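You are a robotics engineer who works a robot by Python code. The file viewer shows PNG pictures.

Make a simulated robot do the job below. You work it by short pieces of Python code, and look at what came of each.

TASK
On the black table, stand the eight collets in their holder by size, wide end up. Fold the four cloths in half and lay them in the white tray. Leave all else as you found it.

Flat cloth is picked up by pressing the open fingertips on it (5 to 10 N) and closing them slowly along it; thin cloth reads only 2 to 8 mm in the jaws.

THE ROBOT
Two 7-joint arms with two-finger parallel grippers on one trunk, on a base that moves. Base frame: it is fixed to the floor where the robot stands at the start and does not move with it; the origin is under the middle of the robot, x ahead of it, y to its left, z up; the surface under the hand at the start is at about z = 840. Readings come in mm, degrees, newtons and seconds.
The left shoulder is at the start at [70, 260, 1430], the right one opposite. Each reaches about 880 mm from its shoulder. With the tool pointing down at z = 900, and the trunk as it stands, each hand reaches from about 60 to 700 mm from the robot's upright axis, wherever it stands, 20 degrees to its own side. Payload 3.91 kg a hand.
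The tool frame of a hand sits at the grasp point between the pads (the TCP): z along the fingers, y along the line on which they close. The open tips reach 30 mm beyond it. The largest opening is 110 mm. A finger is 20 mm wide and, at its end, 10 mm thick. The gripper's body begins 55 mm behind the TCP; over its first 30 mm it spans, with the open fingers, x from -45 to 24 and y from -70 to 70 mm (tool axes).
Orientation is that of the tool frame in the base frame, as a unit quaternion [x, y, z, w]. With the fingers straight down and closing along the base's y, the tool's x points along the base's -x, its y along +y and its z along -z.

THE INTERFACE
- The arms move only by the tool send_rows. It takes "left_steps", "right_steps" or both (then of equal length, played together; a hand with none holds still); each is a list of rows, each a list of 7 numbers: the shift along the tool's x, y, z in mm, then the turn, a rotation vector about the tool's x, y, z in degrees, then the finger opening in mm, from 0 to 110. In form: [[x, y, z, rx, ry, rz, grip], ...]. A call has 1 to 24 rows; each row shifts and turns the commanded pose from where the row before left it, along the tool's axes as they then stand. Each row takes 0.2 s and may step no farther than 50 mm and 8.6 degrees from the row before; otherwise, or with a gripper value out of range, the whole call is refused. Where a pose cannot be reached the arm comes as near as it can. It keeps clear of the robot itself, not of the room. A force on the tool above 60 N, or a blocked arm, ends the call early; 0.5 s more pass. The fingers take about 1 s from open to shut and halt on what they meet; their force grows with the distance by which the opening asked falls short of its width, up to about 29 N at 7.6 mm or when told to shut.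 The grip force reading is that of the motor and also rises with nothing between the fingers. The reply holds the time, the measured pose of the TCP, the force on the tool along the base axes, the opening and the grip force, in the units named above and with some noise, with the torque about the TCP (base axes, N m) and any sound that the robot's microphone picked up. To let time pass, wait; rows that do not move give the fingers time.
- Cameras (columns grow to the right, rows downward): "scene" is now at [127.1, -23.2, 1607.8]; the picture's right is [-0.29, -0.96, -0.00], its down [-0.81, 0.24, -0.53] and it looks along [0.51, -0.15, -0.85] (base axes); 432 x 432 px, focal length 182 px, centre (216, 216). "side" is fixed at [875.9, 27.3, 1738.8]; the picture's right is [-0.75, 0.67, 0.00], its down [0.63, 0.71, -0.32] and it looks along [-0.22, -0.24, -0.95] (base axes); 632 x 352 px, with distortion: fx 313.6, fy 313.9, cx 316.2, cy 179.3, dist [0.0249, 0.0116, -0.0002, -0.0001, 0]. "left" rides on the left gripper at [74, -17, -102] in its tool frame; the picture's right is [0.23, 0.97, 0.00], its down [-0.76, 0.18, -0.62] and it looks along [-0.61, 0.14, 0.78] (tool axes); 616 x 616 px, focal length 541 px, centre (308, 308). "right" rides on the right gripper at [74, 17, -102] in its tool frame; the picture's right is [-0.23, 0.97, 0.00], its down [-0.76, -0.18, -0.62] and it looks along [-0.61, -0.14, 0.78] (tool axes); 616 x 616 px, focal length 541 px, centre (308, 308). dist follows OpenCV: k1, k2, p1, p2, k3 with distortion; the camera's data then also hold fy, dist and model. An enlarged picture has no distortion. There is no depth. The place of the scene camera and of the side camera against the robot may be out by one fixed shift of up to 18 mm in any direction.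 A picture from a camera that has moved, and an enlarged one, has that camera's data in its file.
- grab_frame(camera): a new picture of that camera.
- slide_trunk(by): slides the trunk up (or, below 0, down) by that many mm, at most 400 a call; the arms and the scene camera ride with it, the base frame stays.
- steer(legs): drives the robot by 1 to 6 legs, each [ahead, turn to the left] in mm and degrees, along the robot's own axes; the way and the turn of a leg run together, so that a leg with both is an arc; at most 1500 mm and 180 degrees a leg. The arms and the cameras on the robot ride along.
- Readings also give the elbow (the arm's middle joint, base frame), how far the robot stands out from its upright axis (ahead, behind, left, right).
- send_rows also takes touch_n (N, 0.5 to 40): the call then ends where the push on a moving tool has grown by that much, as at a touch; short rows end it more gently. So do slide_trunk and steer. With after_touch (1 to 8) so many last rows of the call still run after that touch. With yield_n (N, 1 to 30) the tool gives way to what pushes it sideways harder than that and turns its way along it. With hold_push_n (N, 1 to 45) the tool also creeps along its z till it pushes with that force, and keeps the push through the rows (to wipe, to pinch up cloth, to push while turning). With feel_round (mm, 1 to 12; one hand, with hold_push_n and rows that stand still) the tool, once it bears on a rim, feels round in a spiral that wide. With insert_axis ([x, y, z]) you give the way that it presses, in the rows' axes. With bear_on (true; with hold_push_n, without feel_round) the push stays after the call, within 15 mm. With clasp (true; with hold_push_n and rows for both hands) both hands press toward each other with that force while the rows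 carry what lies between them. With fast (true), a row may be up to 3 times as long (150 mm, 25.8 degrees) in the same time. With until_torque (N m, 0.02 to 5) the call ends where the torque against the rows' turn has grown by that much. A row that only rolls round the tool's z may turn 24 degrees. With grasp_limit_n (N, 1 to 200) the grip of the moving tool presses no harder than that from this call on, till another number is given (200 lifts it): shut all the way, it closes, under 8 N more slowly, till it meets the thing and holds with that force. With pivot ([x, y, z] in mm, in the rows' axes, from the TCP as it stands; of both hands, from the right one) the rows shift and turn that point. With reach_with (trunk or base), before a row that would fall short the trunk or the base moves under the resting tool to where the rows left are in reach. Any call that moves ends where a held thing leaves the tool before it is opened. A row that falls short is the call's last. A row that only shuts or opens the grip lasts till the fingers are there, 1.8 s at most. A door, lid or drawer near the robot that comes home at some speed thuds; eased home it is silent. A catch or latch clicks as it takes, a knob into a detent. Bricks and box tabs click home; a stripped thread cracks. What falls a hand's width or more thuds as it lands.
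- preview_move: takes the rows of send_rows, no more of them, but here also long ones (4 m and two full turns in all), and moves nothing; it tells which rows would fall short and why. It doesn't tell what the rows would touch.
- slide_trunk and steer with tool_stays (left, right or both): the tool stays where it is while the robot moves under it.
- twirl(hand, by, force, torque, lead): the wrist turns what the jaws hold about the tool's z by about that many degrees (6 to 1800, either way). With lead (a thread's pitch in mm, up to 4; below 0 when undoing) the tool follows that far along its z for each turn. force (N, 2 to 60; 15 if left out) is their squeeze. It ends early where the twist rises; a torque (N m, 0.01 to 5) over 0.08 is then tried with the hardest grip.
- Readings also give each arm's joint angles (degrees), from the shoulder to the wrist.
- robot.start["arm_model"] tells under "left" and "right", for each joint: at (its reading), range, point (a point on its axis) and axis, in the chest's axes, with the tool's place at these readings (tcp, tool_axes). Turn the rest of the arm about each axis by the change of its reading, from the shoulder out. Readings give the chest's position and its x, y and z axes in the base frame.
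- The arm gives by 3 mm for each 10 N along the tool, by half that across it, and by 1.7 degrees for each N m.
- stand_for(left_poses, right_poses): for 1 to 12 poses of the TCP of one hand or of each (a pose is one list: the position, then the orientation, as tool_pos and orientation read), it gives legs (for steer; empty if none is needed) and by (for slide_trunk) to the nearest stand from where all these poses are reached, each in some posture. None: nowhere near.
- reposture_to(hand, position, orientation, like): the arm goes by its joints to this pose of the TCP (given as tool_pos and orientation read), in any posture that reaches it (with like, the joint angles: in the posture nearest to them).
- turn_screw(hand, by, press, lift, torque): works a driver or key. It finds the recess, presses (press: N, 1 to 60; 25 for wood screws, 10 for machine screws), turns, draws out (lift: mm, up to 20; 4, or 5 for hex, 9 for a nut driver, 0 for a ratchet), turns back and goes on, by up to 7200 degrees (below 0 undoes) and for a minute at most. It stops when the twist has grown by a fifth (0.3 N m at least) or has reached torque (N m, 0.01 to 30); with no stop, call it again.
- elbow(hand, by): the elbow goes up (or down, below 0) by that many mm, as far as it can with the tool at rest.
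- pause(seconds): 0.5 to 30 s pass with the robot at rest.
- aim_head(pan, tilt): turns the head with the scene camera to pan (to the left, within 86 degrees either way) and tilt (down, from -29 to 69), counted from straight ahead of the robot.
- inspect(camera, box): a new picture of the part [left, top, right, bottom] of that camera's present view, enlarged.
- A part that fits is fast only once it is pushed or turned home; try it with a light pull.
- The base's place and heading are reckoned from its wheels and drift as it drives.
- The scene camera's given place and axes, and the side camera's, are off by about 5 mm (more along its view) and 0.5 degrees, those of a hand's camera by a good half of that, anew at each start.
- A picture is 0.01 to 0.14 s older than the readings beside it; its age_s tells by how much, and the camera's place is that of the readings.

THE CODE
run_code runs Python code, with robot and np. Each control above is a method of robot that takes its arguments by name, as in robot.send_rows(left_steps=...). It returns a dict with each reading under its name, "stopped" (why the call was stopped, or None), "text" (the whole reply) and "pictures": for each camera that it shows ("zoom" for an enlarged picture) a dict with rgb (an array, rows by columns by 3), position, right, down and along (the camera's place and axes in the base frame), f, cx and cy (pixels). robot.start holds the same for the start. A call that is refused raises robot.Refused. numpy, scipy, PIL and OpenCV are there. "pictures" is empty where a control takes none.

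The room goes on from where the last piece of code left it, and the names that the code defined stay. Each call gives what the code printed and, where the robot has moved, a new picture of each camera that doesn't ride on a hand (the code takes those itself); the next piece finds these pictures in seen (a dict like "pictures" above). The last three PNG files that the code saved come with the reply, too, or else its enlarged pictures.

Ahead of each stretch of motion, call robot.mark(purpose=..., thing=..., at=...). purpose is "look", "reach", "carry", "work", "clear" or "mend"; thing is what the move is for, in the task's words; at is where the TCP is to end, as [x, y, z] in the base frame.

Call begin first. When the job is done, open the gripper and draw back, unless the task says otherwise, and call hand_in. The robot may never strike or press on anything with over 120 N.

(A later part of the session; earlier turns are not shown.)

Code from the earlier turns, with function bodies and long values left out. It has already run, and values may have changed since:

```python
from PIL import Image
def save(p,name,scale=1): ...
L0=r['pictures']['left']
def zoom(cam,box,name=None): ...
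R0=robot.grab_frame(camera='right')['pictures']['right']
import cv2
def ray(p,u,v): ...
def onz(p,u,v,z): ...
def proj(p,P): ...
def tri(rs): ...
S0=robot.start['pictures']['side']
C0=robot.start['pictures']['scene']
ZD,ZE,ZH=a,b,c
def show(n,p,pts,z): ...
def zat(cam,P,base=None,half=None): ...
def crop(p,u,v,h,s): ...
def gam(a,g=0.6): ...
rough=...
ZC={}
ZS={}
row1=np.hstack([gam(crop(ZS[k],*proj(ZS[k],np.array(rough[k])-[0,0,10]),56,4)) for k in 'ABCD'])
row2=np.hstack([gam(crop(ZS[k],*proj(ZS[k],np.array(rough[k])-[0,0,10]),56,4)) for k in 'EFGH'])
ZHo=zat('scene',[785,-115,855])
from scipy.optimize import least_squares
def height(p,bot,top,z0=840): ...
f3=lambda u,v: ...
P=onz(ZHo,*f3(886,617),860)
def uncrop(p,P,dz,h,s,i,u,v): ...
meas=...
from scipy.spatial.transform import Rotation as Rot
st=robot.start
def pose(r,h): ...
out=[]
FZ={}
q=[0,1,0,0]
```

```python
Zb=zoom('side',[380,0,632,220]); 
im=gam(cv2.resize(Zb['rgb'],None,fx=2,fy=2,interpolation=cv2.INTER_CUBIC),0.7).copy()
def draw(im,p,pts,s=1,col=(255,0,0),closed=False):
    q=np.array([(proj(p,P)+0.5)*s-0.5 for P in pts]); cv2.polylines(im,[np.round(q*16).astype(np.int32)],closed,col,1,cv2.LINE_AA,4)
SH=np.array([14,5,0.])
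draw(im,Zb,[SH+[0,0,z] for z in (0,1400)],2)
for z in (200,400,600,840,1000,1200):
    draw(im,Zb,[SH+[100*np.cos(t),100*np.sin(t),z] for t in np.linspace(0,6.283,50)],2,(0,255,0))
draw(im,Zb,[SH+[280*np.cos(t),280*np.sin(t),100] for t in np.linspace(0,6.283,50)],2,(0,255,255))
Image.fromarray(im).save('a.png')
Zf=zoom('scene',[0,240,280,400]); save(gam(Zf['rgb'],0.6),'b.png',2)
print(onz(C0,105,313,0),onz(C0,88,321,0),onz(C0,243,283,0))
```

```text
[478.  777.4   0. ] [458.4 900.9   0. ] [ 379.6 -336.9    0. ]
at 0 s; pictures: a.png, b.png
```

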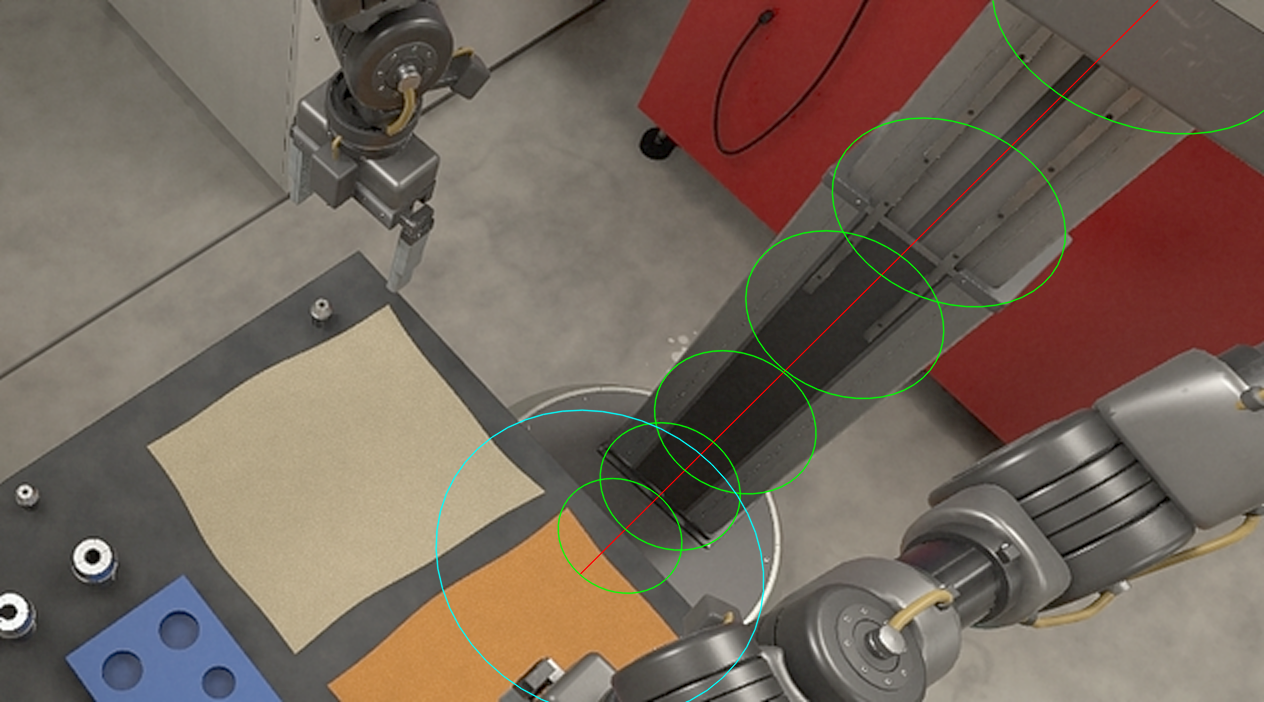

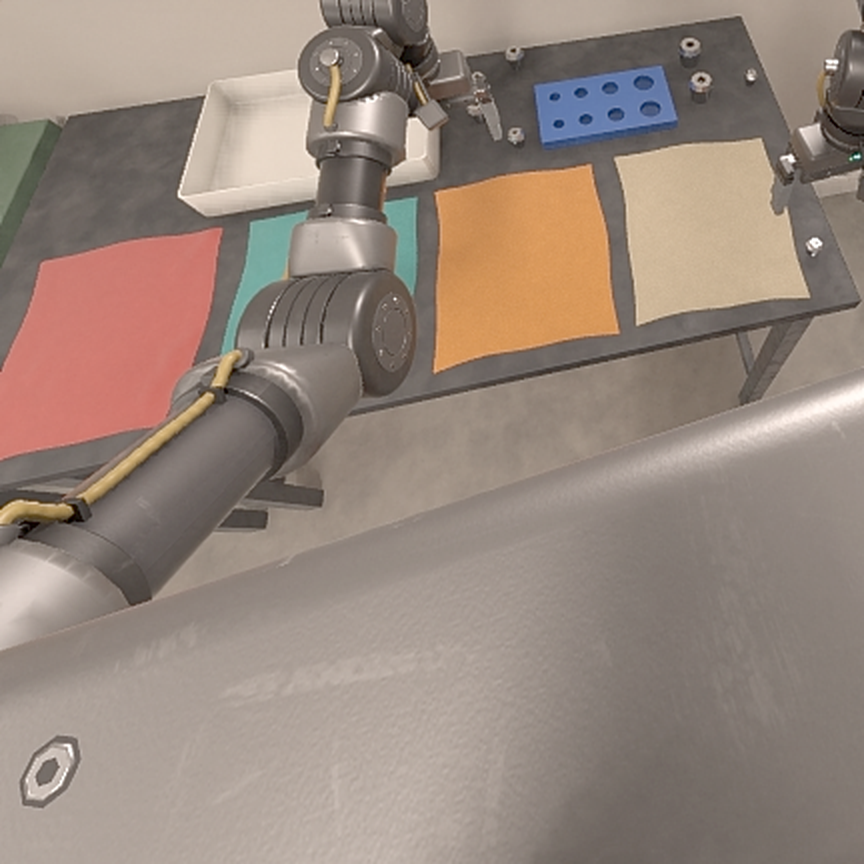

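```python
f2=lambda u,v:((u+0.5)/2-0.5,(v+0.5)/2-0.5)
rim=[(520,418),(560,396),(600,387),(640,389),(771,497),(778,530),(775,570),(752,618)]
for z in (100,150,200,250,300):
    P=np.array([onz(Zb,*f2(*q),z)-SH for q in rim]); print(z,np.linalg.norm(P[:,:2],axis=1), [ (onz(Zb,*f2(*q),z)-SH)[:2] for q in [(598,450),(710,546)]])
for z in (800,900,1000,1100,1200): print(z,[ (onz(Zb,*f2(*q),z)-SH)[:2] for q in [(825,175),(1000,312),(1072,238),(1010,5),(1195,130)]])
AM=robot.start['arm_model']
def fk(h,q):
    m=AM[h]; Rr=np.eye(3); t=np.zeros(3); pts=[];axs=[]
    for i in range(7):
        a=Rr@np.array(m['axis'][i]); p=Rr@np.array(m['point'][i])+t; pts.append(p);axs.append(a)
        Ri=Rot.from_rotvec(a*np.radians(q[i]-m['at'][i])).as_matrix()
        Rr=Ri@Rr; t=Ri@(t-p)+p
    return Rr@np.array(m['tcp'])+t, Rr@np.array(m['tool_axes']).T, np.array(pts),np.array(axs)
def ik(h,P,Rm,q0,base,margin=3,iters=80):
    # base=(x,y,heading,chest z)
    Rb=Rot.from_euler('z',base[2],degrees=True).as_matrix()
    Pc=Rb.T@(np.array(P,float)-[base[0],base[1],base[3]]); Rc=Rb.T@Rm.as_matrix()
    lo,hi=np.array(AM[h]['range']).T; lo=lo+margin;hi=hi-margin; q=np.clip(np.array(q0,float),lo,hi)
    for it in range(iters):
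        t,Rr,pts,axs=fk(h,q); e=np.r_[(Pc-t),200*Rot.from_matrix(Rc@Rr.T).as_rotvec()]
        if np.linalg.norm(e)<0.3: break
        J=np.vstack([np.cross(axs,t-pts).T,200*axs.T])
        free=np.ones(7)
        for _ in range(3):
            Jf=J*free; dq=np.degrees(Jf.T@np.linalg.solve(Jf@Jf.T+100*np.eye(6),e))
            bad=((q<=lo+1e-6)&(dq<0))|((q>=hi-1e-6)&(dq>0))
            if not bad.any(): break
            free[bad]=0
        dq*=min(1,12/max(abs(dq).max(),1e-9)); q=np.clip(q+dq,lo,hi)
    return q,np.linalg.norm(e),pts[3]
def ori(yaw=0,tilt=0,roll=0):
    # yaw about base z; tilt>0: fingers lean toward tool -x (away from the camera); roll about tool x
    return Rot.from_euler('z',yaw,degrees=True)*Rot.from_quat([0,1,0,0])*Rot.from_euler('y',-tilt,degrees=True)*Rot.from_euler('x',roll,degrees=True)
print(ori(0,20).apply([0,0,1]), ori(0,0,20).apply([0,0,1]))
print(ik('right',[414,-347,900],ori(),AM['right']['at'],(0,0,0,1430)))
```

```text
100 [285.6 309.7 328.9 341.6 334.  320.8 300.7 270.5] [array([-149.6, -133.9]), array([-156.4,  117.2])]
150 [268.9 285.3 299.1 308.1 300.1 289.8 274.8 253.5] [array([-118.7, -129.1]), array([-125.4,  114.3])]
200 [254.7 262.6 270.4 275.1 266.6 259.8 250.5 239.2] [array([ -87.9, -124.3]), array([-94.3, 111.4])]
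250 [243.6 242.4 243.3 243.  233.8 231.2 228.5 228. ] [array([ -57. , -119.6]), array([-63.2, 108.5])]
300 [235.8 225.1 218.3 212.1 202.  204.4 209.5 220.5] [array([ -26.2, -114.8]), array([-32.1, 105.6])]
800 [array([-168. , -125.6]), array([-163.4,  111.3]), array([-303.3,  109. ]), array([-538.8, -132.4]), array([-537.7,  119.1])]
900 [array([ -58.3, -109.9]), array([-54.2, 101.8]), array([-179.2,   99.7]), array([-389.6, -115.9]), array([-388.6,  108.8])]
1000 [array([ 51.4, -94.1]), array([55. , 92.3]), array([-55.1,  90.5]), array([-240.4,  -99.4]), array([-239.5,   98.5])]
1100 [array([161.1, -78.4]), array([164.2,  82.8]), array([69. , 81.3]), array([-91.2, -83. ]), array([-90.4,  88.2])]
1200 [array([270.8, -62.6]), array([273.4,  73.4]), array([193.2,  72. ]), array([ 58. , -66.5]), array([58.7, 77.9])]
[ 0.3  0.  -0.9] [ 0.  -0.3 -0.9]
(array([  61.2,   47.5, -103. ,   96.5,  -57. ,  -22.6,  134.4]), np.float64(0.03983543672495855), array([ 309.9, -518.8, -139.6]))
at 0 s; pictures: none, as the robot has not moved
```

```python
Zt=zoom('scene',[50,165,122,237]); save(gam(Zt['rgb'],1.3),'a.png',2)
Zt2=zoom('side',[320,285,450,352]); save(gam(Zt2['rgb'],1.3),'b.png',2)
def test(base,L=None,R=None):
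    Rb=Rot.from_euler('z',base[2],degrees=True); kw={}
    for h,ps in (('left',L),('right',R)):
        if ps: kw[h+'_poses']=[ [float(x) for x in np.r_[Rb.inv().apply(np.array(P,float)-[base[0],base[1],0])+[0,0,1430-base[3]],(Rb.inv()*Rm).as_quat()]] for P,Rm in ps]
    r=robot.stand_for(**kw); return r and (r.get('legs'),r.get('by'))
Rp=[([847,-293,892],ori()),([764,-381,888],ori()),([745,45,890],ori()),([888,86,890],ori()),([925,20,890],ori(0,15)),([925,20,950],ori(0,15)),([815,-32,895],ori()),([740,-186,895],ori())]
for base in [(290,200,-4,1430),(290,200,-4,1330),(290,200,0,1330),(300,200,-4,1280)]:
    print(base,test(base,R=Rp),[round(ik('right',P,Rm,AM['right']['at'],base)[1]) for P,Rm in Rp])
```

```text
(290, 200, -4, 1430) ([[150.0, 0.0]], 0.0) [0, 0, 0, 0, 0, 0, 0, 0]
(290, 200, -4, 1330) ([[0.0, 15.0]], 0.0) [0, 0, 0, 0, 0, 0, 0, 0]
(290, 200, 0, 1330) ([[0.0, 15.0]], 0.0) [0, 0, 0, 0, 0, 0, 0, 0]
(300, 200, -4, 1280) ([], -300.0) [0, 0, 2, 0, 0, 0, 0, 0]
at 0 s; pictures: scene, side, a.png, b.png
```

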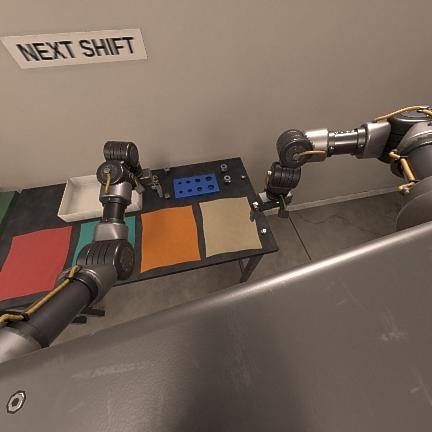

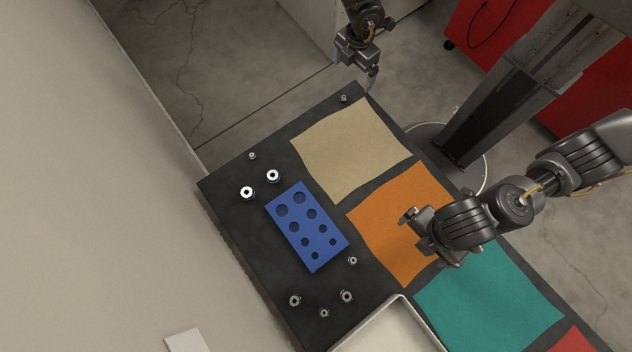

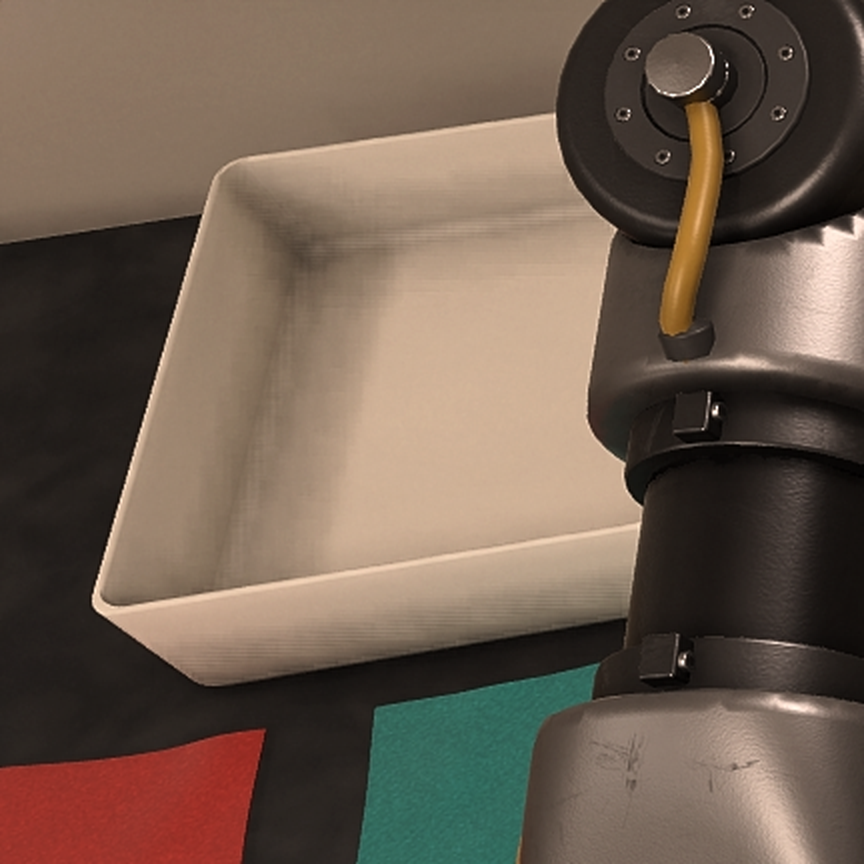

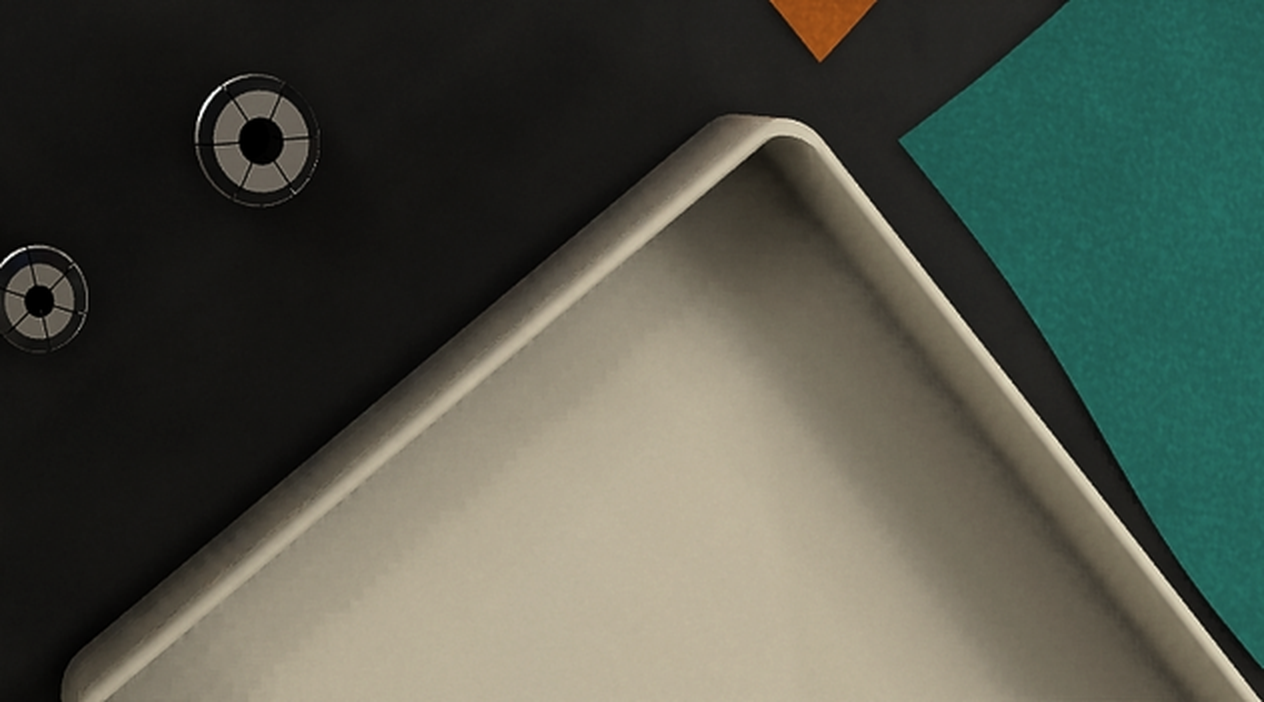

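```python
print(height(Zt,f2(207,685),f2(103,611)))
for z in (905,915,925):
    print(z,[onz(Zt,*f2(*q),z)[:2] for q in [(90,614),(222,161),(556,114),(640,521)]],[onz(Zt2,*f2(*q),z)[:2] for q in [(790,108),(85,700),(1263,695)]])
print('floor',[onz(Zt,*f2(*q),845)[:2] for q in [(308,255),(590,212),(218,585)]],[onz(Zt2,*f2(*q),845)[:2] for q in [(765,147),(1195,695)]],'outer bottom',[onz(Zt,*f2(*q),840)[:2] for q in [(215,685),(625,617)]],[onz(Zt2,*f2(*q),840)[:2] for q in [(715,119),(75,660)]])
for base in [(290,200,-4,1330),(290,200,-4,1270),(290,200,5,1300),(290,150,-4,1300)]:
    print(base,[int(test(base,R=[p])==([],0.0)) for p in Rp])
    print('   ',[ik('right',P,Rm,AM['right']['at'],base)[0].round() for P,Rm in Rp[2:5]])
```

```text
(array([758.6, 544.1, 840. ]), np.float64(57.177220033217324))
905 [array([751.4, 542.5]), array([987.6, 523.3]), array([975.7, 385.5]), array([736.5, 344. ])] [array([727.7, 178.3]), array([952.7, 157.6]), array([739.9, 346. ])]
915 [array([742.5, 534.5]), array([975.3, 515.6]), array([963.6, 379.7]), array([727.9, 338.8])] [array([729.5, 176.5]), array([951.8, 156.1]), array([741.5, 342.2])]
925 [array([733.6, 526.4]), array([963.1, 507.8]), array([951.5, 373.8]), array([719.2, 333.6])] [array([731.2, 174.7]), array([950.9, 154.5]), array([743.1, 338.3])]
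floor [array([986.9, 525.1]), array([977.6, 402.3]), array([804.9, 542.2])] [array([729.4, 191.5]), array([743.2, 357.2])] outer bottom [array([757.7, 541. ]), array([744.2, 382.7])] [array([733.6, 178.3]), array([954.4, 159.2])]
(290, 200, -4, 1330) [0, 0, 1, 0, 0, 0, 1, 1]
    [array([  73.,   17., -100.,   95.,  -76.,  -17.,  163.]), array([  76.,   -2., -104.,   44.,  -71.,    0.,  134.]), array([  75.,   12., -100.,   60.,  -60.,  -17.,  133.])]
(290, 200, -4, 1270) [0, 0, 1, 0, 0, 1, 1, 1]
    [array([ 79.,  18., -98., 102., -81., -12., 169.]), array([  82.,    1., -102.,   53.,  -76.,    1.,  140.]), array([ 81.,  14., -99.,  68., -67., -16., 138.])]
(290, 200, 5, 1300) [0, 1, 1, 0, 1, 1, 1, 1]
    [array([ 72.,  31., -94., 107., -81., -18., 169.]), array([  79.,   15., -100.,   68.,  -74.,   -5.,  147.]), array([ 77.,  27., -98.,  78., -65., -21., 143.])]
(290, 150, -4, 1300) [0, 1, 1, 0, 0, 0, 1, 1]
    [array([ 75.,  11., -97.,  94., -81., -15., 169.]), array([  79.,   -9., -105.,   40.,  -73.,    3.,  137.]), array([  78.,    6., -100.,   60.,  -64.,  -16.,  139.])]
at 0 s; pictures: scene, side
```

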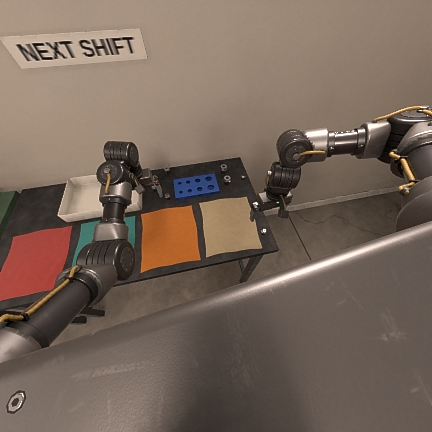

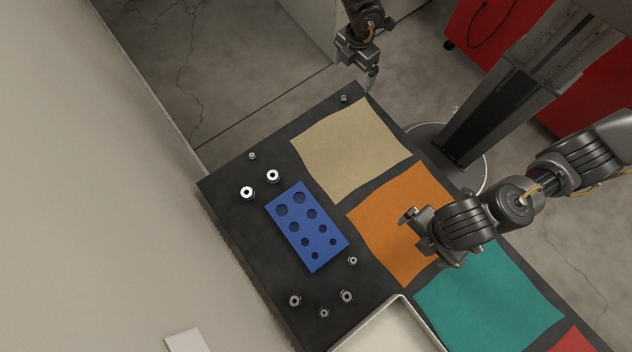

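```python
def rows_from(P0,R0_,seq):
    rows=[];P=np.array(P0,float);Rm=R0_
    for P1,R1,g in seq:
        rows.append([float(x) for x in np.r_[Rm.inv().apply(np.array(P1,float)-P),(Rm.inv()*R1).as_rotvec(degrees=True),g]]); P=np.array(P1,float);Rm=R1
    return rows
def virt(base,ps):
    Rb=Rot.from_euler('z',base[2],degrees=True)
    return [(Rb.inv().apply(np.array(P,float)-[base[0],base[1],0])+[0,0,1430-base[3]],Rb.inv()*Rm,110) for P,Rm in ps]
for base in [(290,200,-4,1330),(300,200,0,1300)]:
    r=robot.preview_move(right_steps=rows_from(*pose(st,'right'),virt(base,Rp))); print(base,r['text'])
print(r.keys())
```

```text
(290, 200, -4, 1330) every row is in reach
(300, 200, 0, 1300) every row is in reach
dict_keys(['stopped', 'text', 'every row is in reach', 'pictures'])
at 0 s; pictures: scene, side
```

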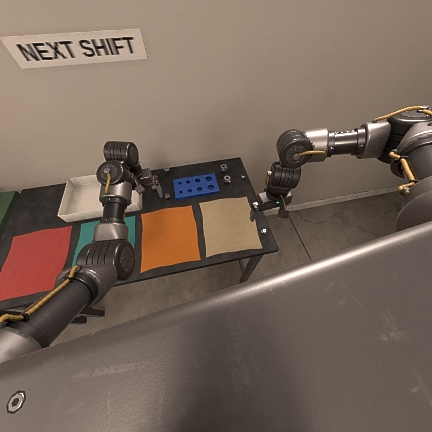

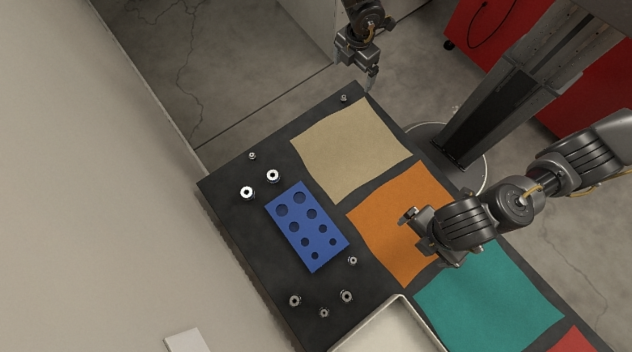

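```python
TH=-4.4
def cloth_pose(c,z,ang=TH,half=103,tilt=0):
    # both hands on the fold line; tilt>0: fingers lean forward (away from the robot)
    Rz=Rot.from_euler('z',ang,degrees=True); ey=Rz.apply([0,1,0]); Tl=Rot.from_rotvec(-ey*np.radians(tilt))
    c=np.array([c[0],c[1],z],float)
    return (c+ey*half,Tl*ori(ang-90)),(c-ey*half,Tl*ori(ang+90))
print(cloth_pose([0,0],0,0,tilt=20)[0][1].apply([0,0,1]))
CC={'tan':(509,-209),'orange':(531,77),'teal':(555,357),'red':(582,630)}
def prev(base,seq):
    L=virt(base,[s[0] for s in seq]);R=virt(base,[s[1] for s in seq])
    return robot.preview_move(left_steps=rows_from(*pose(st,'left'),L),right_steps=rows_from(*pose(st,'right'),R))['text']
b=(300,200)
for name,hd in (('tan',-45),('tan',-35),('orange',-10),('orange',5),('teal',10),('red',40),('red',30)):
    base=(*b,hd,1330)
    seq=[cloth_pose(CC[name],z) for z in (950,870,1090)]
    print(name,hd,prev(base,seq))
for hd in (5,12,20):
    seq=[cloth_pose((600,350),1090),cloth_pose((900,345),1080,tilt=25),cloth_pose((905,345),1000,tilt=25),cloth_pose((790,350),880,tilt=15)]
    print('tray',hd,prev((*b,hd,1330),seq))
```

```text
[ 0.3 -0.  -0.9]
tan -45 left hand would fall short: row 1, 2, 3 (row 1: the arm would meet the robot's body; short by 268.0 mm and 43.0 degrees; another posture of the arm reaches the last pose; with reach_with the robot looks for a place from which the rows are in reach)
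tan -35 left hand would fall short: row 1, 2, 3 (row 1: the arm would meet the robot's body; short by 324.0 mm and 54.0 degrees; another posture of the arm reaches the last pose; with reach_with the robot looks for a place from which the rows are in reach)
orange -10 left hand would fall short: row 1, 2, 3 (row 1: the arm would meet the robot's body; short by 369.0 mm and 79.0 degrees; another posture of the arm reaches the last pose; with reach_with the robot looks for a place from which the rows are in reach)
right hand would fall short: row 1, 3 (row 1: joint 3, 4 at its end (1 is at the shoulder); short by 10.0 mm and 4.0 degrees; the last pose is in reach with the trunk moved by -250.0 mm; with reach_with the robot looks for a place from which the rows are in reach)
orange 5 left hand would fall short: row 1, 2, 3 (row 1: the arm would meet the robot's body; short by 390.0 mm and 93.0 degrees; another posture of the arm reaches the last pose; with reach_with the robot looks for a place from which the rows are in reach)
right hand would fall short: row 1, 2, 3 (row 1: joint 3, 4 at its end (1 is at the shoulder); short by 78.0 mm and 27.0 degrees; the last pose is in reach with the trunk moved by -300.0 mm; with reach_with the robot looks for a place from which the rows are in reach)
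teal 10 left hand would fall short: row 1, 2, 3 (row 1: the arm would meet the robot's body; short by 316.0 mm and 100.0 degrees; the last pose is in reach with the trunk moved by -200.0 mm; with reach_with the robot looks for a place from which the rows are in reach)
red 40 left hand would fall short: row 1, 2, 3 (row 1: the arm would meet the robot's body; short by 111.0 mm and 120.0 degrees; another posture of the arm reaches the last pose; with reach_with the robot looks for a place from which the rows are in reach)
red 30 left hand would fall short: row 1, 2, 3 (row 1: the arm would meet the robot's body; short by 209.0 mm and 114.0 degrees; another posture of the arm reaches the last pose; with reach_with the robot looks for a place from which the rows are in reach)
right hand would fall short: row 1, 2 (row 1: the arm would meet the other arm; short by 81.0 mm and 9.0 degrees; the last pose is in reach with the trunk moved by -100.0 mm; with reach_with the robot looks for a place from which the rows are in reach)
tray 5 left hand would fall short: row 1, 2, 3, 4 (row 1: the arm would meet the robot's body; short by 326.0 mm and 94.0 degrees; another posture of the arm reaches the last pose; with reach_with the robot looks for a place from which the rows are in reach)
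tray 12 left hand would fall short: row 1, 2, 3, 4 (row 1: the arm would meet the robot's body; short by 296.0 mm and 101.0 degrees; another posture of the arm reaches the last pose; with reach_with the robot looks for a place from which the rows are in reach)
tray 20 left hand would fall short: row 1, 2, 3, 4 (row 1: the arm would meet the robot's body; short by 271.0 mm and 109.0 degrees; another posture of the arm reaches the last pose; with reach_with the robot looks for a place from which the rows are in reach)
at 0 s; pictures: scene, side
```

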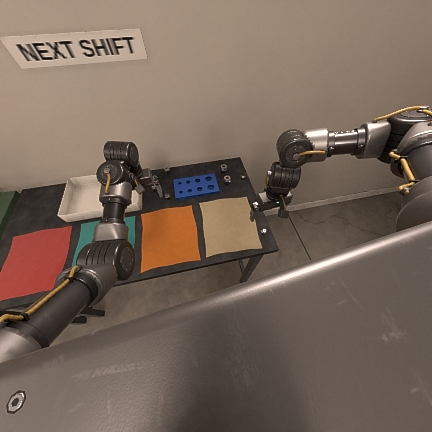

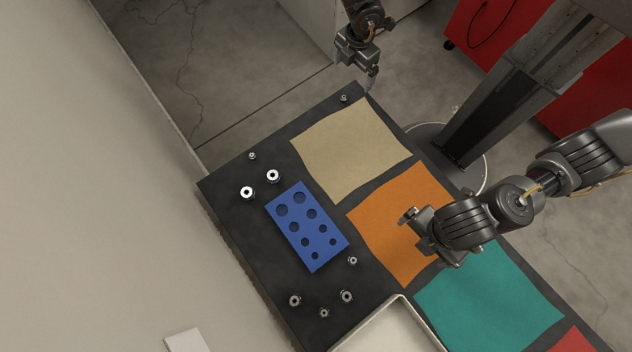

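```python
qR=np.array(AM['right']['at']); 
print(fk('left',qR)[:2])
seed=np.array([65,35,-95,95,-60,-20,70.])
def marg(h,P,Rm,base):
    q=seed.copy(); best=-1; qb=q
    for m in (2,8,14,20,26):
        q,e,el=ik(h,P,Rm,q,base,margin=m,iters=40)
        if e>1: break
        best=m;qb=q
    return best,qb
import time;t0=time.time()
for bx,by,cz in [(230,200,1430),(230,200,1350),(270,200,1430),(270,200,1350)]:
    print('---',bx,by,cz)
    print('collets',{hd:[marg('right',P,Rm,(bx,by,hd,cz))[0] for P,Rm in Rp] for hd in (-4,5)})
    for name,hds in (('tan',(-60,-45,-30)),('orange',(-30,-15,0)),('teal',(0,15,30)),('red',(30,45,60))):
        print(name,{hd:[marg(h,*cloth_pose(CC[name],z)[i],(bx,by,hd,cz))[0] for z in (870,1060) for i,h in enumerate(('left','right'))] for hd in hds})
    seq=[cloth_pose((895,345),1080,tilt=25),cloth_pose((895,345),1000,tilt=25),cloth_pose((790,350),880,tilt=15)]
    print('tray',{hd:[marg(h,*s[i],(bx,by,hd,cz))[0] for s in seq for i,h in enumerate(('left','right'))] for hd in (5,12,20)})
print(time.time()-t0)
```

```text
(array([ 417.9,  321.1, -397.6]), array([[-1.,  0., -0.],
       [ 0.,  1., -0.],
       [ 0., -0., -1.]]))
--- 230 200 1430
collets {-4: [-1, 8, 26, -1, -1, 20, 26, 26], 5: [14, 26, 20, -1, 26, 26, 26, 26]}
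tan {-60: [26, -1, 14, 14], -45: [14, 26, 14, 20], -30: [2, 26, 2, 20]}
orange {-30: [20, 20, 2, 20], -15: [20, 26, 14, 8], 0: [14, 26, 8, -1]}
teal {0: [26, 8, 2, 8], 15: [26, 20, 20, 14], 30: [26, 20, 20, 8]}
red {30: [26, 2, 20, 2], 45: [-1, 14, 20, 20], 60: [-1, 26, -1, 14]}
tray {5: [26, 14, 26, 14, 26, 14], 12: [26, 20, 26, 20, 26, 20], 20: [14, 20, 14, 26, 20, 26]}
--- 230 200 1350
collets {-4: [2, 26, 14, -1, 20, 20, 26, 26], 5: [26, 26, 14, 20, 26, 26, 26, 26]}
tan {-60: [20, 8, 8, 14], -45: [14, 26, 14, 20], -30: [2, 26, 2, 20]}
orange {-30: [20, 20, -1, 20], -15: [20, 20, 2, 2], 0: [14, 14, 8, -1]}
teal {0: [20, 8, -1, 8], 15: [20, 20, 8, 14], 30: [20, 20, 26, 2]}
red {30: [26, 2, 20, 2], 45: [14, 20, 20, 20], 60: [-1, 26, -1, 14]}
tray {5: [26, 14, 26, 14, 26, 14], 12: [26, 20, 26, 20, 26, 20], 20: [20, 20, 14, 20, 26, 20]}
--- 270 200 1430
collets {-4: [14, 26, 20, -1, 20, 26, 26, 26], 5: [26, 26, 20, 20, 26, 26, 26, 26]}
tan {-60: [26, 14, 8, 20], -45: [14, 26, 14, 20], -30: [2, 26, -1, 20]}
orange {-30: [20, 20, -1, 14], -15: [20, 26, 8, 2], 0: [14, 26, 8, -1]}
teal {0: [26, 8, -1, 2], 15: [26, 20, 8, 14], 30: [26, 20, 20, 2]}
red {30: [26, 2, 20, 2], 45: [20, 14, 20, 14], 60: [-1, 26, 2, 8]}
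tray {5: [26, 14, 26, 14, 26, 20], 12: [26, 20, 26, 20, 26, 20], 20: [26, 20, 20, 20, 26, 26]}
--- 270 200 1350
collets {-4: [26, 26, 14, 8, 26, 26, 26, 26], 5: [26, 26, 8, 20, 26, 26, 20, 26]}
tan {-60: [20, 20, 2, 20], -45: [14, 26, 14, 20], -30: [-1, 26, -1, 20]}
orange {-30: [14, 20, -1, 8], -15: [14, 20, 2, -1], 0: [8, 8, 8, -1]}
teal {0: [14, 8, -1, 2], 15: [20, 14, 2, 8], 30: [20, 14, 20, -1]}
red {30: [26, -1, 20, 2], 45: [26, 14, 20, 14], 60: [-1, 20, 2, 8]}
tray {5: [26, 14, 26, 14, 26, 14], 12: [26, 20, 26, 20, 26, 20], 20: [26, 20, 26, 20, 26, 20]}
3.2795417308807373
at 0 s; pictures: none, as the robot has not moved
```

```python
def corr(p,h):
    # corrected camera: CAL[h]=(dt in camera axes, drot in camera axes deg)
    c=CAL[h]; M=np.array([p['right'],p['down'],p['along']],float).T
    U,_,Vt=np.linalg.svd(M); M=U@Vt
    M2=M@Rot.from_rotvec(c[3:6],degrees=True).as_matrix(); q=dict(p)
    q['position']=np.array(p['position'])+M@c[:3]; q['right'],q['down'],q['along']=M2.T; return q
CAL={'left':np.zeros(7),'right':np.zeros(7)}
FO={'right':[(FZ['right',-1],st,110,[10,-1,30],(274,728-616)),(FZ['right',-1],st,110,[-10,-1,30],(376,915-616)),(FZ['right',1],st,110,[10,1,30],(856-616,724-616)),(FZ['right',1],st,110,[-10,1,30],(856-616,952-616))],
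    'left':[(FZ['left',-1],st,110,[10,-1,30],(291,63)),(FZ['left',-1],st,110,[-10,-1,30],(297,308)),(FZ['left',1],st,110,[10,1,30],(930-616,100)),(FZ['left',1],st,110,[-10,1,30],(826-616,295))]}
PTS={'left':{},'right':{}}   # name -> list of (pic,u,v)
def calib(h,verbose=True):
    names=[k for k,v in PTS[h].items() if len(v)>1]
    x0=np.r_[CAL[h],np.array([tri([ray(corr(p,h),u,v) for p,u,v in PTS[h][k]])[0] for k in names]).ravel()]
    def res(x):
        CAL[h]=x[:7]; r=[x[:3]/3,x[3:6]/0.3,[(x[6]-0.3)/0.3]]
        for p,rd,w,c,uv in FO[h]:
            T,Rm=pose(rd,h); P=T+Rm.apply([c[0],c[1]*(w/2+x[6]),c[2]]); r.append((proj(corr(p,h),P)-uv)/p['f']*150/0.3)
        for i,k in enumerate(names):
            P=x[7+3*i:10+3*i]
            for p,u,v in PTS[h][k]: r.append((proj(corr(p,h),P)-(u,v))/p['f']*np.linalg.norm(P-p['position'])/0.4)
        return np.concatenate(r)
    s=least_squares(res,x0); CAL[h]=s.x[:7]
    if verbose: print(h,np.round(s.x[:7],2).tolist(),'res',s.fun[7:])
    return {k:s.x[7+3*i:10+3*i] for i,k in enumerate(names)}
calib('left');calib('right')
print('H',onz(corr(ZH,'right'),1533.5-1232,348,871.5),'D',onz(corr(ZD,'left'),250,374,874),'E',onz(corr(ZE,'left'),912-616,414,880))
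print(onz(corr(R0,'right'),325,372,842),onz(corr(L0,'left'),401,191,842),onz(corr(L0,'left'),444,200,842))
# size check of H top face: 190 px wide
pz=corr(ZH,'right'); a=onz(pz,1438-1232,347,871.5);b=onz(pz,1629-1232,347,871.5);print('top dia',np.linalg.norm(a-b)); a=onz(pz,1394-1232,312,862);b=onz(pz,1693-1232,312,862);print('ring dia',np.linalg.norm(a-b),(a+b)/2)
```

```text
left [2.41, -0.23, 6.41, -0.05, 0.07, -0.17, 0.6] res [ 0.3 -0.3  0.1  0.7  0.2 -0.9 -0.6  0.5]
right [1.51, -1.08, 0.71, -0.08, 0.15, -0.27, 0.5] res [-0.  -0.4  0.5  0.9 -0.3 -1.3 -0.1  0.9]
H [ 413.8 -345.2  871.5] D [744.7  43.7 874. ] E [819.9  97.2 880. ]
[ 635.  -355.6  842. ] [687.7 187.8 842. ] [687.3 215.9 842. ]
top dia 13.016366184389742
ring dia 20.99589738426688 [ 414.  -345.4  862. ]
at 0 s; pictures: none, as the robot has not moved
```

```python
from scipy.spatial.transform import Slerp
last=st
def brief(r,hs=('left','right')):
    s='t=%.1f stopped=%s'%(r['clock'],r['stopped'])
    for h in hs:
        s+='\n %s pos %s q %s F %s w %.1f gf %.1f J %s'%(h,r[h+'_tool_pos'],r[h+'_orientation'],r[h+'_contact_force'],r[h+'_width'],r[h+'_grasp_force'],np.round(r[h+'_joint angles']).astype(int).tolist())
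    s+='\n base %s chest %s'%(r['robot x, y, heading'],r['chest position'])
    known=('clock','left_','right_','trunk travel','robot x','stands out','chest','head pan')
    ex=[l for l in r['text'].split('\n') if not l.startswith(known)]
    print(s,' | '.join(ex))
def dense(W,rad=35,N=40):
    # W: list of (P,R,g); rounded polyline
    P=[np.array(w[0],float) for w in W]; n=len(W); us=[];ps=[]
    cut=[0]*n
    for i in range(1,n-1): cut[i]=min(rad,0.5*np.linalg.norm(P[i]-P[i-1]) if i>1 else 0.7*np.linalg.norm(P[i]-P[i-1]),0.5*np.linalg.norm(P[i+1]-P[i]) if i<n-2 else 0.7*np.linalg.norm(P[i+1]-P[i]))
    for i in range(n-1):
        L=max(np.linalg.norm(P[i+1]-P[i]),1e-6); a=cut[i]/L; b=1-cut[i+1]/L
        for t in np.linspace(a,b,N): us.append(i+t); ps.append(P[i]+(P[i+1]-P[i])*t)
        if i<n-2:
            L2=max(np.linalg.norm(P[i+2]-P[i+1]),1e-6); c=cut[i+1]/L2
            A=P[i]+(P[i+1]-P[i])*b; C=P[i+1]+(P[i+2]-P[i+1])*c
            for t in np.linspace(0,1,N)[1:-1]:
                ps.append((1-t)**2*A+2*t*(1-t)*P[i+1]+t*t*C); us.append((1-t)**2*(i+b)+2*t*(1-t)*(i+1)+t*t*(i+1+c))
    us=np.clip(us,0,n-1); Rs=Slerp(np.arange(n),Rot.concatenate([w[1] for w in W]))(us); gs=np.interp(us,np.arange(n),[w[2] for w in W])
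    return np.array(ps),Rs,gs
def sample(Ws,v=40,w=7.5,rad=35,nmin=2):
    # Ws: dict hand -> waypoints (same count); common timing
    D={h:dense(W,rad) for h,W in Ws.items()}
    ds=np.max([np.maximum.reduce([np.linalg.norm(np.diff(p,axis=0),axis=1)/v,np.degrees((R[:-1].inv()*R[1:]).magnitude())/w,abs(np.diff(g))/22]) for p,R,g in D.values()],axis=0)+1e-9
    s=np.r_[0,np.cumsum(ds)]; T=s[-1]
    n=max(nmin,int(np.ceil(T+1.0))); wt=np.ones(n); wt[0]=0.55; wt[-1]=0.45
    if n==1: wt[:]=1
    ts=np.cumsum(wt)/wt.sum()*T; ts[-1]=T
    out={}
    for h,(p,R,g) in D.items():
        Rs=Slerp(s,R)(np.clip(ts,0,T)); out[h]=[(np.array([np.interp(t,s,p[:,k]) for k in range(3)]),Rs[i],float(np.interp(t,s,g))) for i,t in enumerate(ts)]
    return out
CMD={h:[*pose(st,h),110.] for h in ('left','right')}
def sync(h,r=None):
    r=r or last; CMD[h][0],CMD[h][1]=pose(r,h)
def play(seqs,show=True,**kw):
    global last
    n=len(next(iter(seqs.values())))
    k=int(np.ceil(n/24)); edges=np.linspace(0,n,k+1).round().astype(int)
    for a,b in zip(edges[:-1],edges[1:]):
        args={h+'_steps':rows_from(CMD[h][0],CMD[h][1],s[a:b]) for h,s in seqs.items()}
        r=robot.send_rows(**args,**kw); last=r
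        for h,s in seqs.items():
            CMD[h]=list(s[b-1])
            if r['stopped'] or 'hold_push_n' in kw: sync(h)
        if r['stopped']: break
    if show: brief(r,tuple(seqs))
    return r
def go(v=40,w=7.5,rad=35,tail=None,show=True,kw=None,**Ws):
    S=sample({h:[tuple(CMD[h])]+W for h,W in Ws.items()},v,w,rad)
    return play(S,show,**(kw or {}))
def mark(p,t,at): robot.mark(purpose=p,thing=t,at=[float(round(x,1)) for x in at])
mark('reach','smallest collet',[413.8,-345.2,887])
r=go(right=[([413.8,-345.2,960],ori(),60),([413.8,-345.2,922],ori(),36)])
print(r['pictures'].keys())
R1=robot.grab_frame(camera='right'); print([k for k in R1.keys()]); R1=R1['pictures']['right']; save(R1,'a.png'); rdR1=last
```

```text
t=1.6 stopped=None
 right pos [413.6, -345.3, 922.2] q [0.0, 1.0, -0.002, 0.0] F [0.2, -0.1, -0.2] w 35.6 gf 0.0 J [66, 48, -107, 101, -58, -22, 139]
 base [1.1, 0.0, -0.2] chest [0.2, -0.3, 1429.9] right joints allow a turn about the tool's z of: [30.0, -320.0]
dict_keys([])
['stopped', 'text', 'taken', 'pictures']
at 2 s; pictures: scene, side, a.png
```

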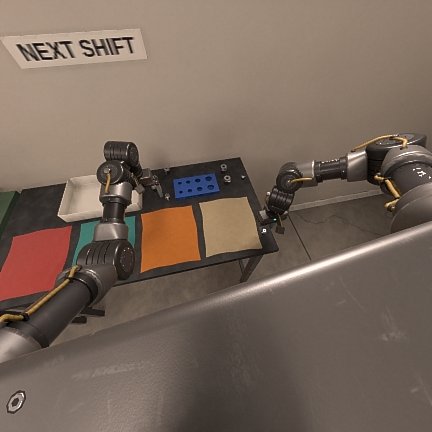

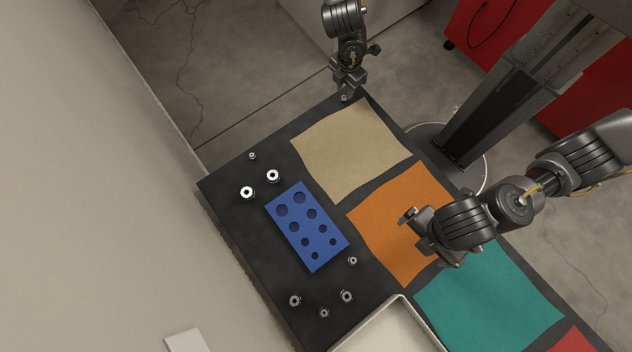

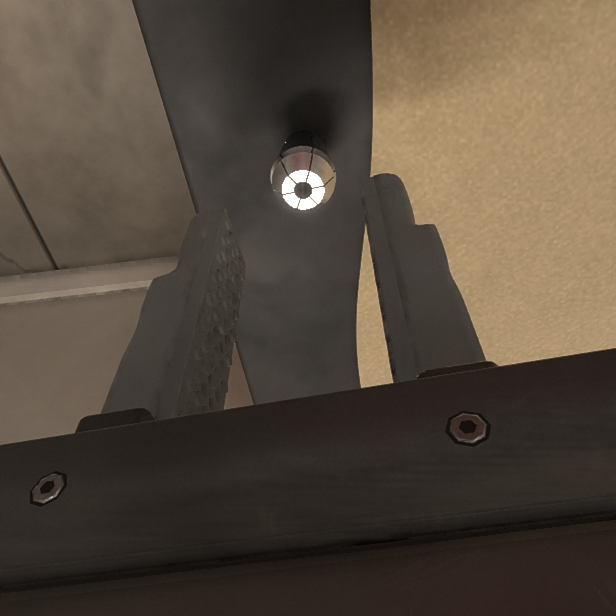

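```python
from scipy.ndimage import map_coordinates, gaussian_filter
def projN(p,P):
    q=np.asarray(P,float)-np.array(p['position']); z=q@np.array(p['along'])
    return np.stack([p['cx']+p['f']*(q@np.array(p['right']))/z,p['cy']+p.get('fy',p['f'])*(q@np.array(p['down']))/z],-1)
def rect(p,c,half,s=8):
    # top view: picture up = +x, left = +y
    hx,hy=(half,half) if np.isscalar(half) else half
    X,Y=np.meshgrid(c[0]-(np.arange(int(2*hx*s))/s-hx),c[1]-(np.arange(int(2*hy*s))/s-hy),indexing='ij')
    uv=projN(p,np.stack([X,Y,np.full_like(X,c[2])],-1)).astype(np.float32)
    return cv2.remap(p['rgb'],uv[...,0],uv[...,1],cv2.INTER_LINEAR)
def fitc(p,c0,r0,win=(3,1.0,0.5),sign=0,fixr=False,mask=None):
    img=gaussian_filter(np.sqrt(p['rgb'].astype(float)),(1,1,0)); c=np.array(c0,float); r=r0
    a=np.linspace(0,2*np.pi,120,endpoint=False); e=np.stack([np.cos(a),np.sin(a),0*a],-1)
    def prof(c,rs):
        uv=projN(p,c+e[:,None,:]*rs[None,:,None]); return np.stack([map_coordinates(img[...,k],[uv[...,1],uv[...,0]],order=1,mode='nearest') for k in range(3)],-1)
    def strength(d): return np.linalg.norm(d,axis=-1) if sign==0 else np.maximum(sign*d.sum(-1),0)
    # coarse search
    best=(-1,c)
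    for dx in np.arange(-win[0],win[0]+.01,0.33):
        for dy in np.arange(-win[0],win[0]+.01,0.33):
            q=prof(c+[dx,dy,0],np.array([r-0.35,r+0.35])); sc=np.sqrt(strength(q[:,1]-q[:,0])).mean()
            if sc>best[0]: best=(sc,c+[dx,dy,0])
    c=best[1]
    for wn in win[1:]:
        rs=np.arange(r-wn,r+wn,0.04); q=prof(c,rs); g=strength(q[:,2:]-q[:,:-2]); i=g.argmax(1); gm=g.max(1)
        ok=(i>0)&(i<g.shape[1]-1)&(gm>0.25*np.median(gm)); pts=(c+e*rs[1:-1][i][:,None])[ok,:2]
        s=least_squares(lambda x:np.linalg.norm(pts-x[:2],axis=1)-(r0 if fixr else x[2]),[c[0],c[1],r],loss='cauchy',f_scale=0.08)
        c[:2]=s.x[:2]; r=r0 if fixr else s.x[2]
    return c,r,float((abs(s.fun)<0.15).sum()/120)
def hz(h,P,hw=60):
    p=corr(robot.grab_frame(camera=h)['pictures'][h],h); u,v=proj(p,P); u=min(max(u,hw),616-hw); v=min(max(v,hw),616-hw)
    return zoom(h,[u-hw,v-hw,u+hw,v+hw])
ZH1=hz('right',[414,-345,868],52)
for p in (ZH,ZH1):
    pc=corr(p,'right'); c,rr,q=fitc(pc,[413.8,-345.2,871.5],6.5,sign=-1); print(c.round(2).tolist(),rr,q)
    PTS['right'].setdefault('H',[]).append((p,*proj(pc,c)))
print(tri([ray(corr(p,'right'),u,v) for p,u,v in PTS['right']['H']]))
Fa=zoom('right',[170,190,274,294]);Fb=zoom('right',[330,150,434,254])
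T,Rm=pose(last,'right');o=[]
for z,sg in ((Fa,-1),(Fb,1)):
    im=gam(z['rgb'],0.5).copy(); w=last['right_width']/2+CAL['right'][6]
    draw(im,corr(z,'right'),[T+Rm.apply(np.array(a)*[1,sg,1]) for a in ([10,w+10,30],[10,w,30],[-10,w,30],[-10,w,0])]); o.append(im)
Image.fromarray(np.hstack(o+[gam(ZH1['rgb'])])).save('a.png')
```

```text
[413.78, -345.25, 871.5] 6.5110613272016105 0.95
[413.65, -344.7, 871.5] 6.50342496277936 0.95
(array([ 413.7, -345. ,  871.5]), [0.2795896793763543, 0.2795896793762155])
at 2 s; pictures: a.png
```

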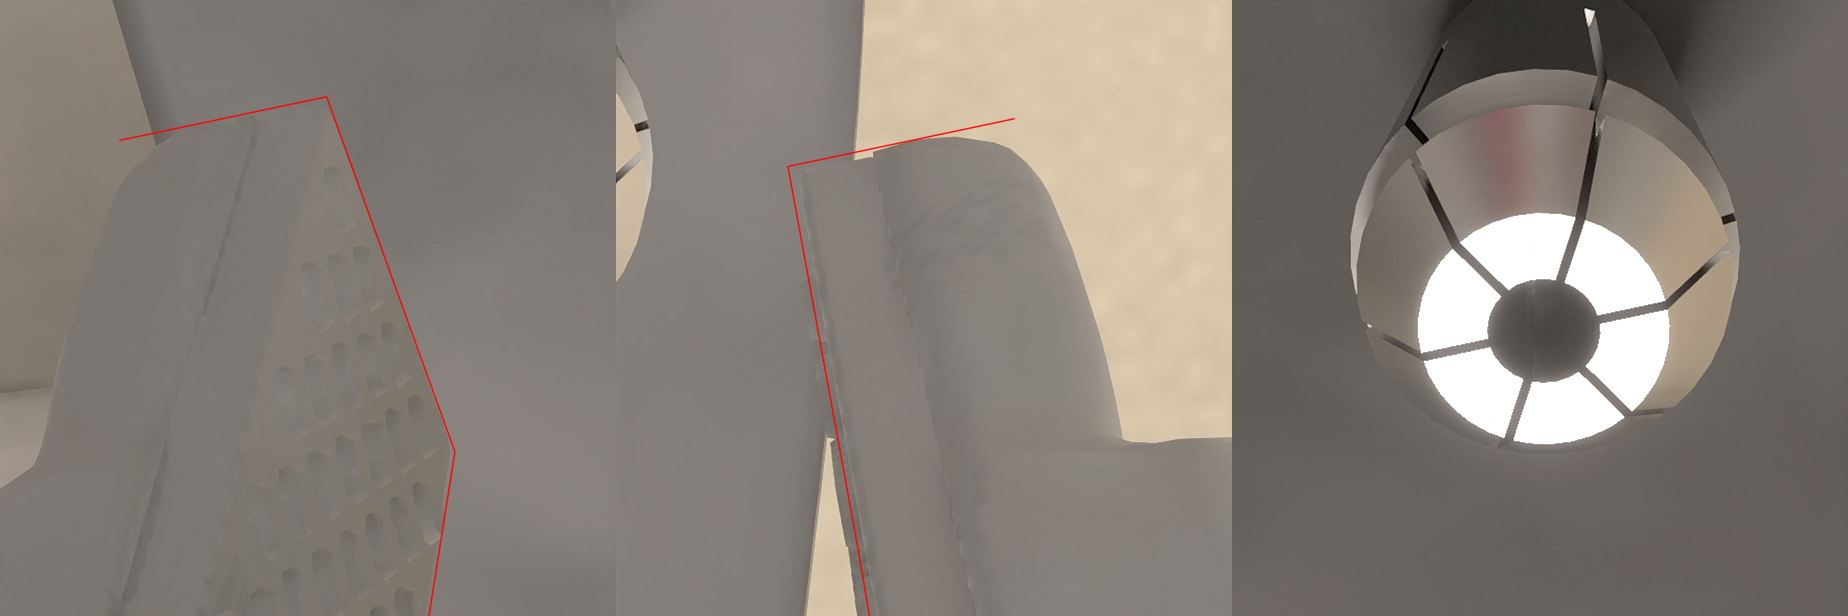

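```python
pc=corr(ZH1,'right')
for z in np.arange(860,866,0.5):
    print(z,[round(float(np.linalg.norm(onz(pc,u-1232,v,z)[:2]-[413.65,-344.7])),2) for u,v in [(1565,69),(1351,255),(1739,250),(1440,104),(1680,116)]])
FO['right']+= [(Fa,last,35.6,[10,-1,30],(323,102)),(Fa,last,35.6,[-10,-1,30],(452,452)),(Fb,last,35.6,[10,1,30],(800-616,170))]
print(calib('right'))
print(fitc(corr(ZH1,'right'),[413.8,-345.2,871.5],6.5,sign=-1))
```

```text
860.0 [9.43, 10.72, 10.6, 9.29, 9.89]
860.5 [9.63, 10.66, 10.56, 9.44, 10.02]
861.0 [9.83, 10.61, 10.53, 9.59, 10.16]
861.5 [10.03, 10.55, 10.49, 9.75, 10.3]
862.0 [10.23, 10.51, 10.47, 9.91, 10.44]
862.5 [10.43, 10.46, 10.45, 10.07, 10.58]
863.0 [10.63, 10.43, 10.43, 10.23, 10.73]
863.5 [10.83, 10.4, 10.42, 10.4, 10.88]
864.0 [11.03, 10.37, 10.42, 10.56, 11.03]
864.5 [11.23, 10.35, 10.42, 10.73, 11.18]
865.0 [11.43, 10.33, 10.42, 10.9, 11.33]
865.5 [11.63, 10.32, 10.43, 11.07, 11.49]
right [0.98, -0.9, 0.06, -0.03, 0.31, -0.23, 0.76] res [ 0.1 -0.   0.5  1.   0.  -0.9  0.1  0.9  0.3 -0.5  0.   0.1 -0.9 -0.4  0.3 -0.1 -0.3  0.2]
{'H': array([ 413.4, -344.8,  871.8])}
(array([ 413.5, -344.7,  871.5]), np.float64(6.527789803428074), 0.95)
at 2 s; pictures: none, as the robot has not moved
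```

```python
def grip(h,g,**kw): return play({h:[(CMD[h][0],CMD[h][1],g)]},**kw)
r=go(right=[([413.5,-344.8,887.5],ori(),31)],v=20)
r=grip('right',0)
ZH2=hz('right',[413.5,-344.8,866],60); rdH2=last
print(fitc(corr(ZH2,'right'),[413.5,-344.8,871.5],6.5,sign=-1)); save(gam(ZH2['rgb']),'a.png')
```

```text
t=2.6 stopped=None
 right pos [413.7, -345.0, 887.2] q [-0.001, 1.0, -0.001, 0.0] F [-0.4, -0.3, 0.2] w 31.6 gf 0.2 J [62, 46, -107, 95, -54, -22, 134]
 base [1.1, 0.0, -0.2] chest [0.3, -0.2, 1429.9] right joints allow a turn about the tool's z of: [40.0, -320.0]
t=3.1 stopped=None
 right pos [414.0, -345.0, 886.9] q [-0.001, 1.0, -0.001, 0.0] F [0.1, -0.2, 0.2] w 19.6 gf 28.5 J [62, 46, -107, 95, -54, -22, 134]
 base [1.1, 0.0, -0.2] chest [0.3, -0.1, 1429.8] right joints allow a turn about the tool's z of: [40.0, -320.0]
(array([ 413.4, -345. ,  871.5]), np.float64(6.499380948643577), 0.8916666666666667)
at 3 s; pictures: scene, side, a.png
```

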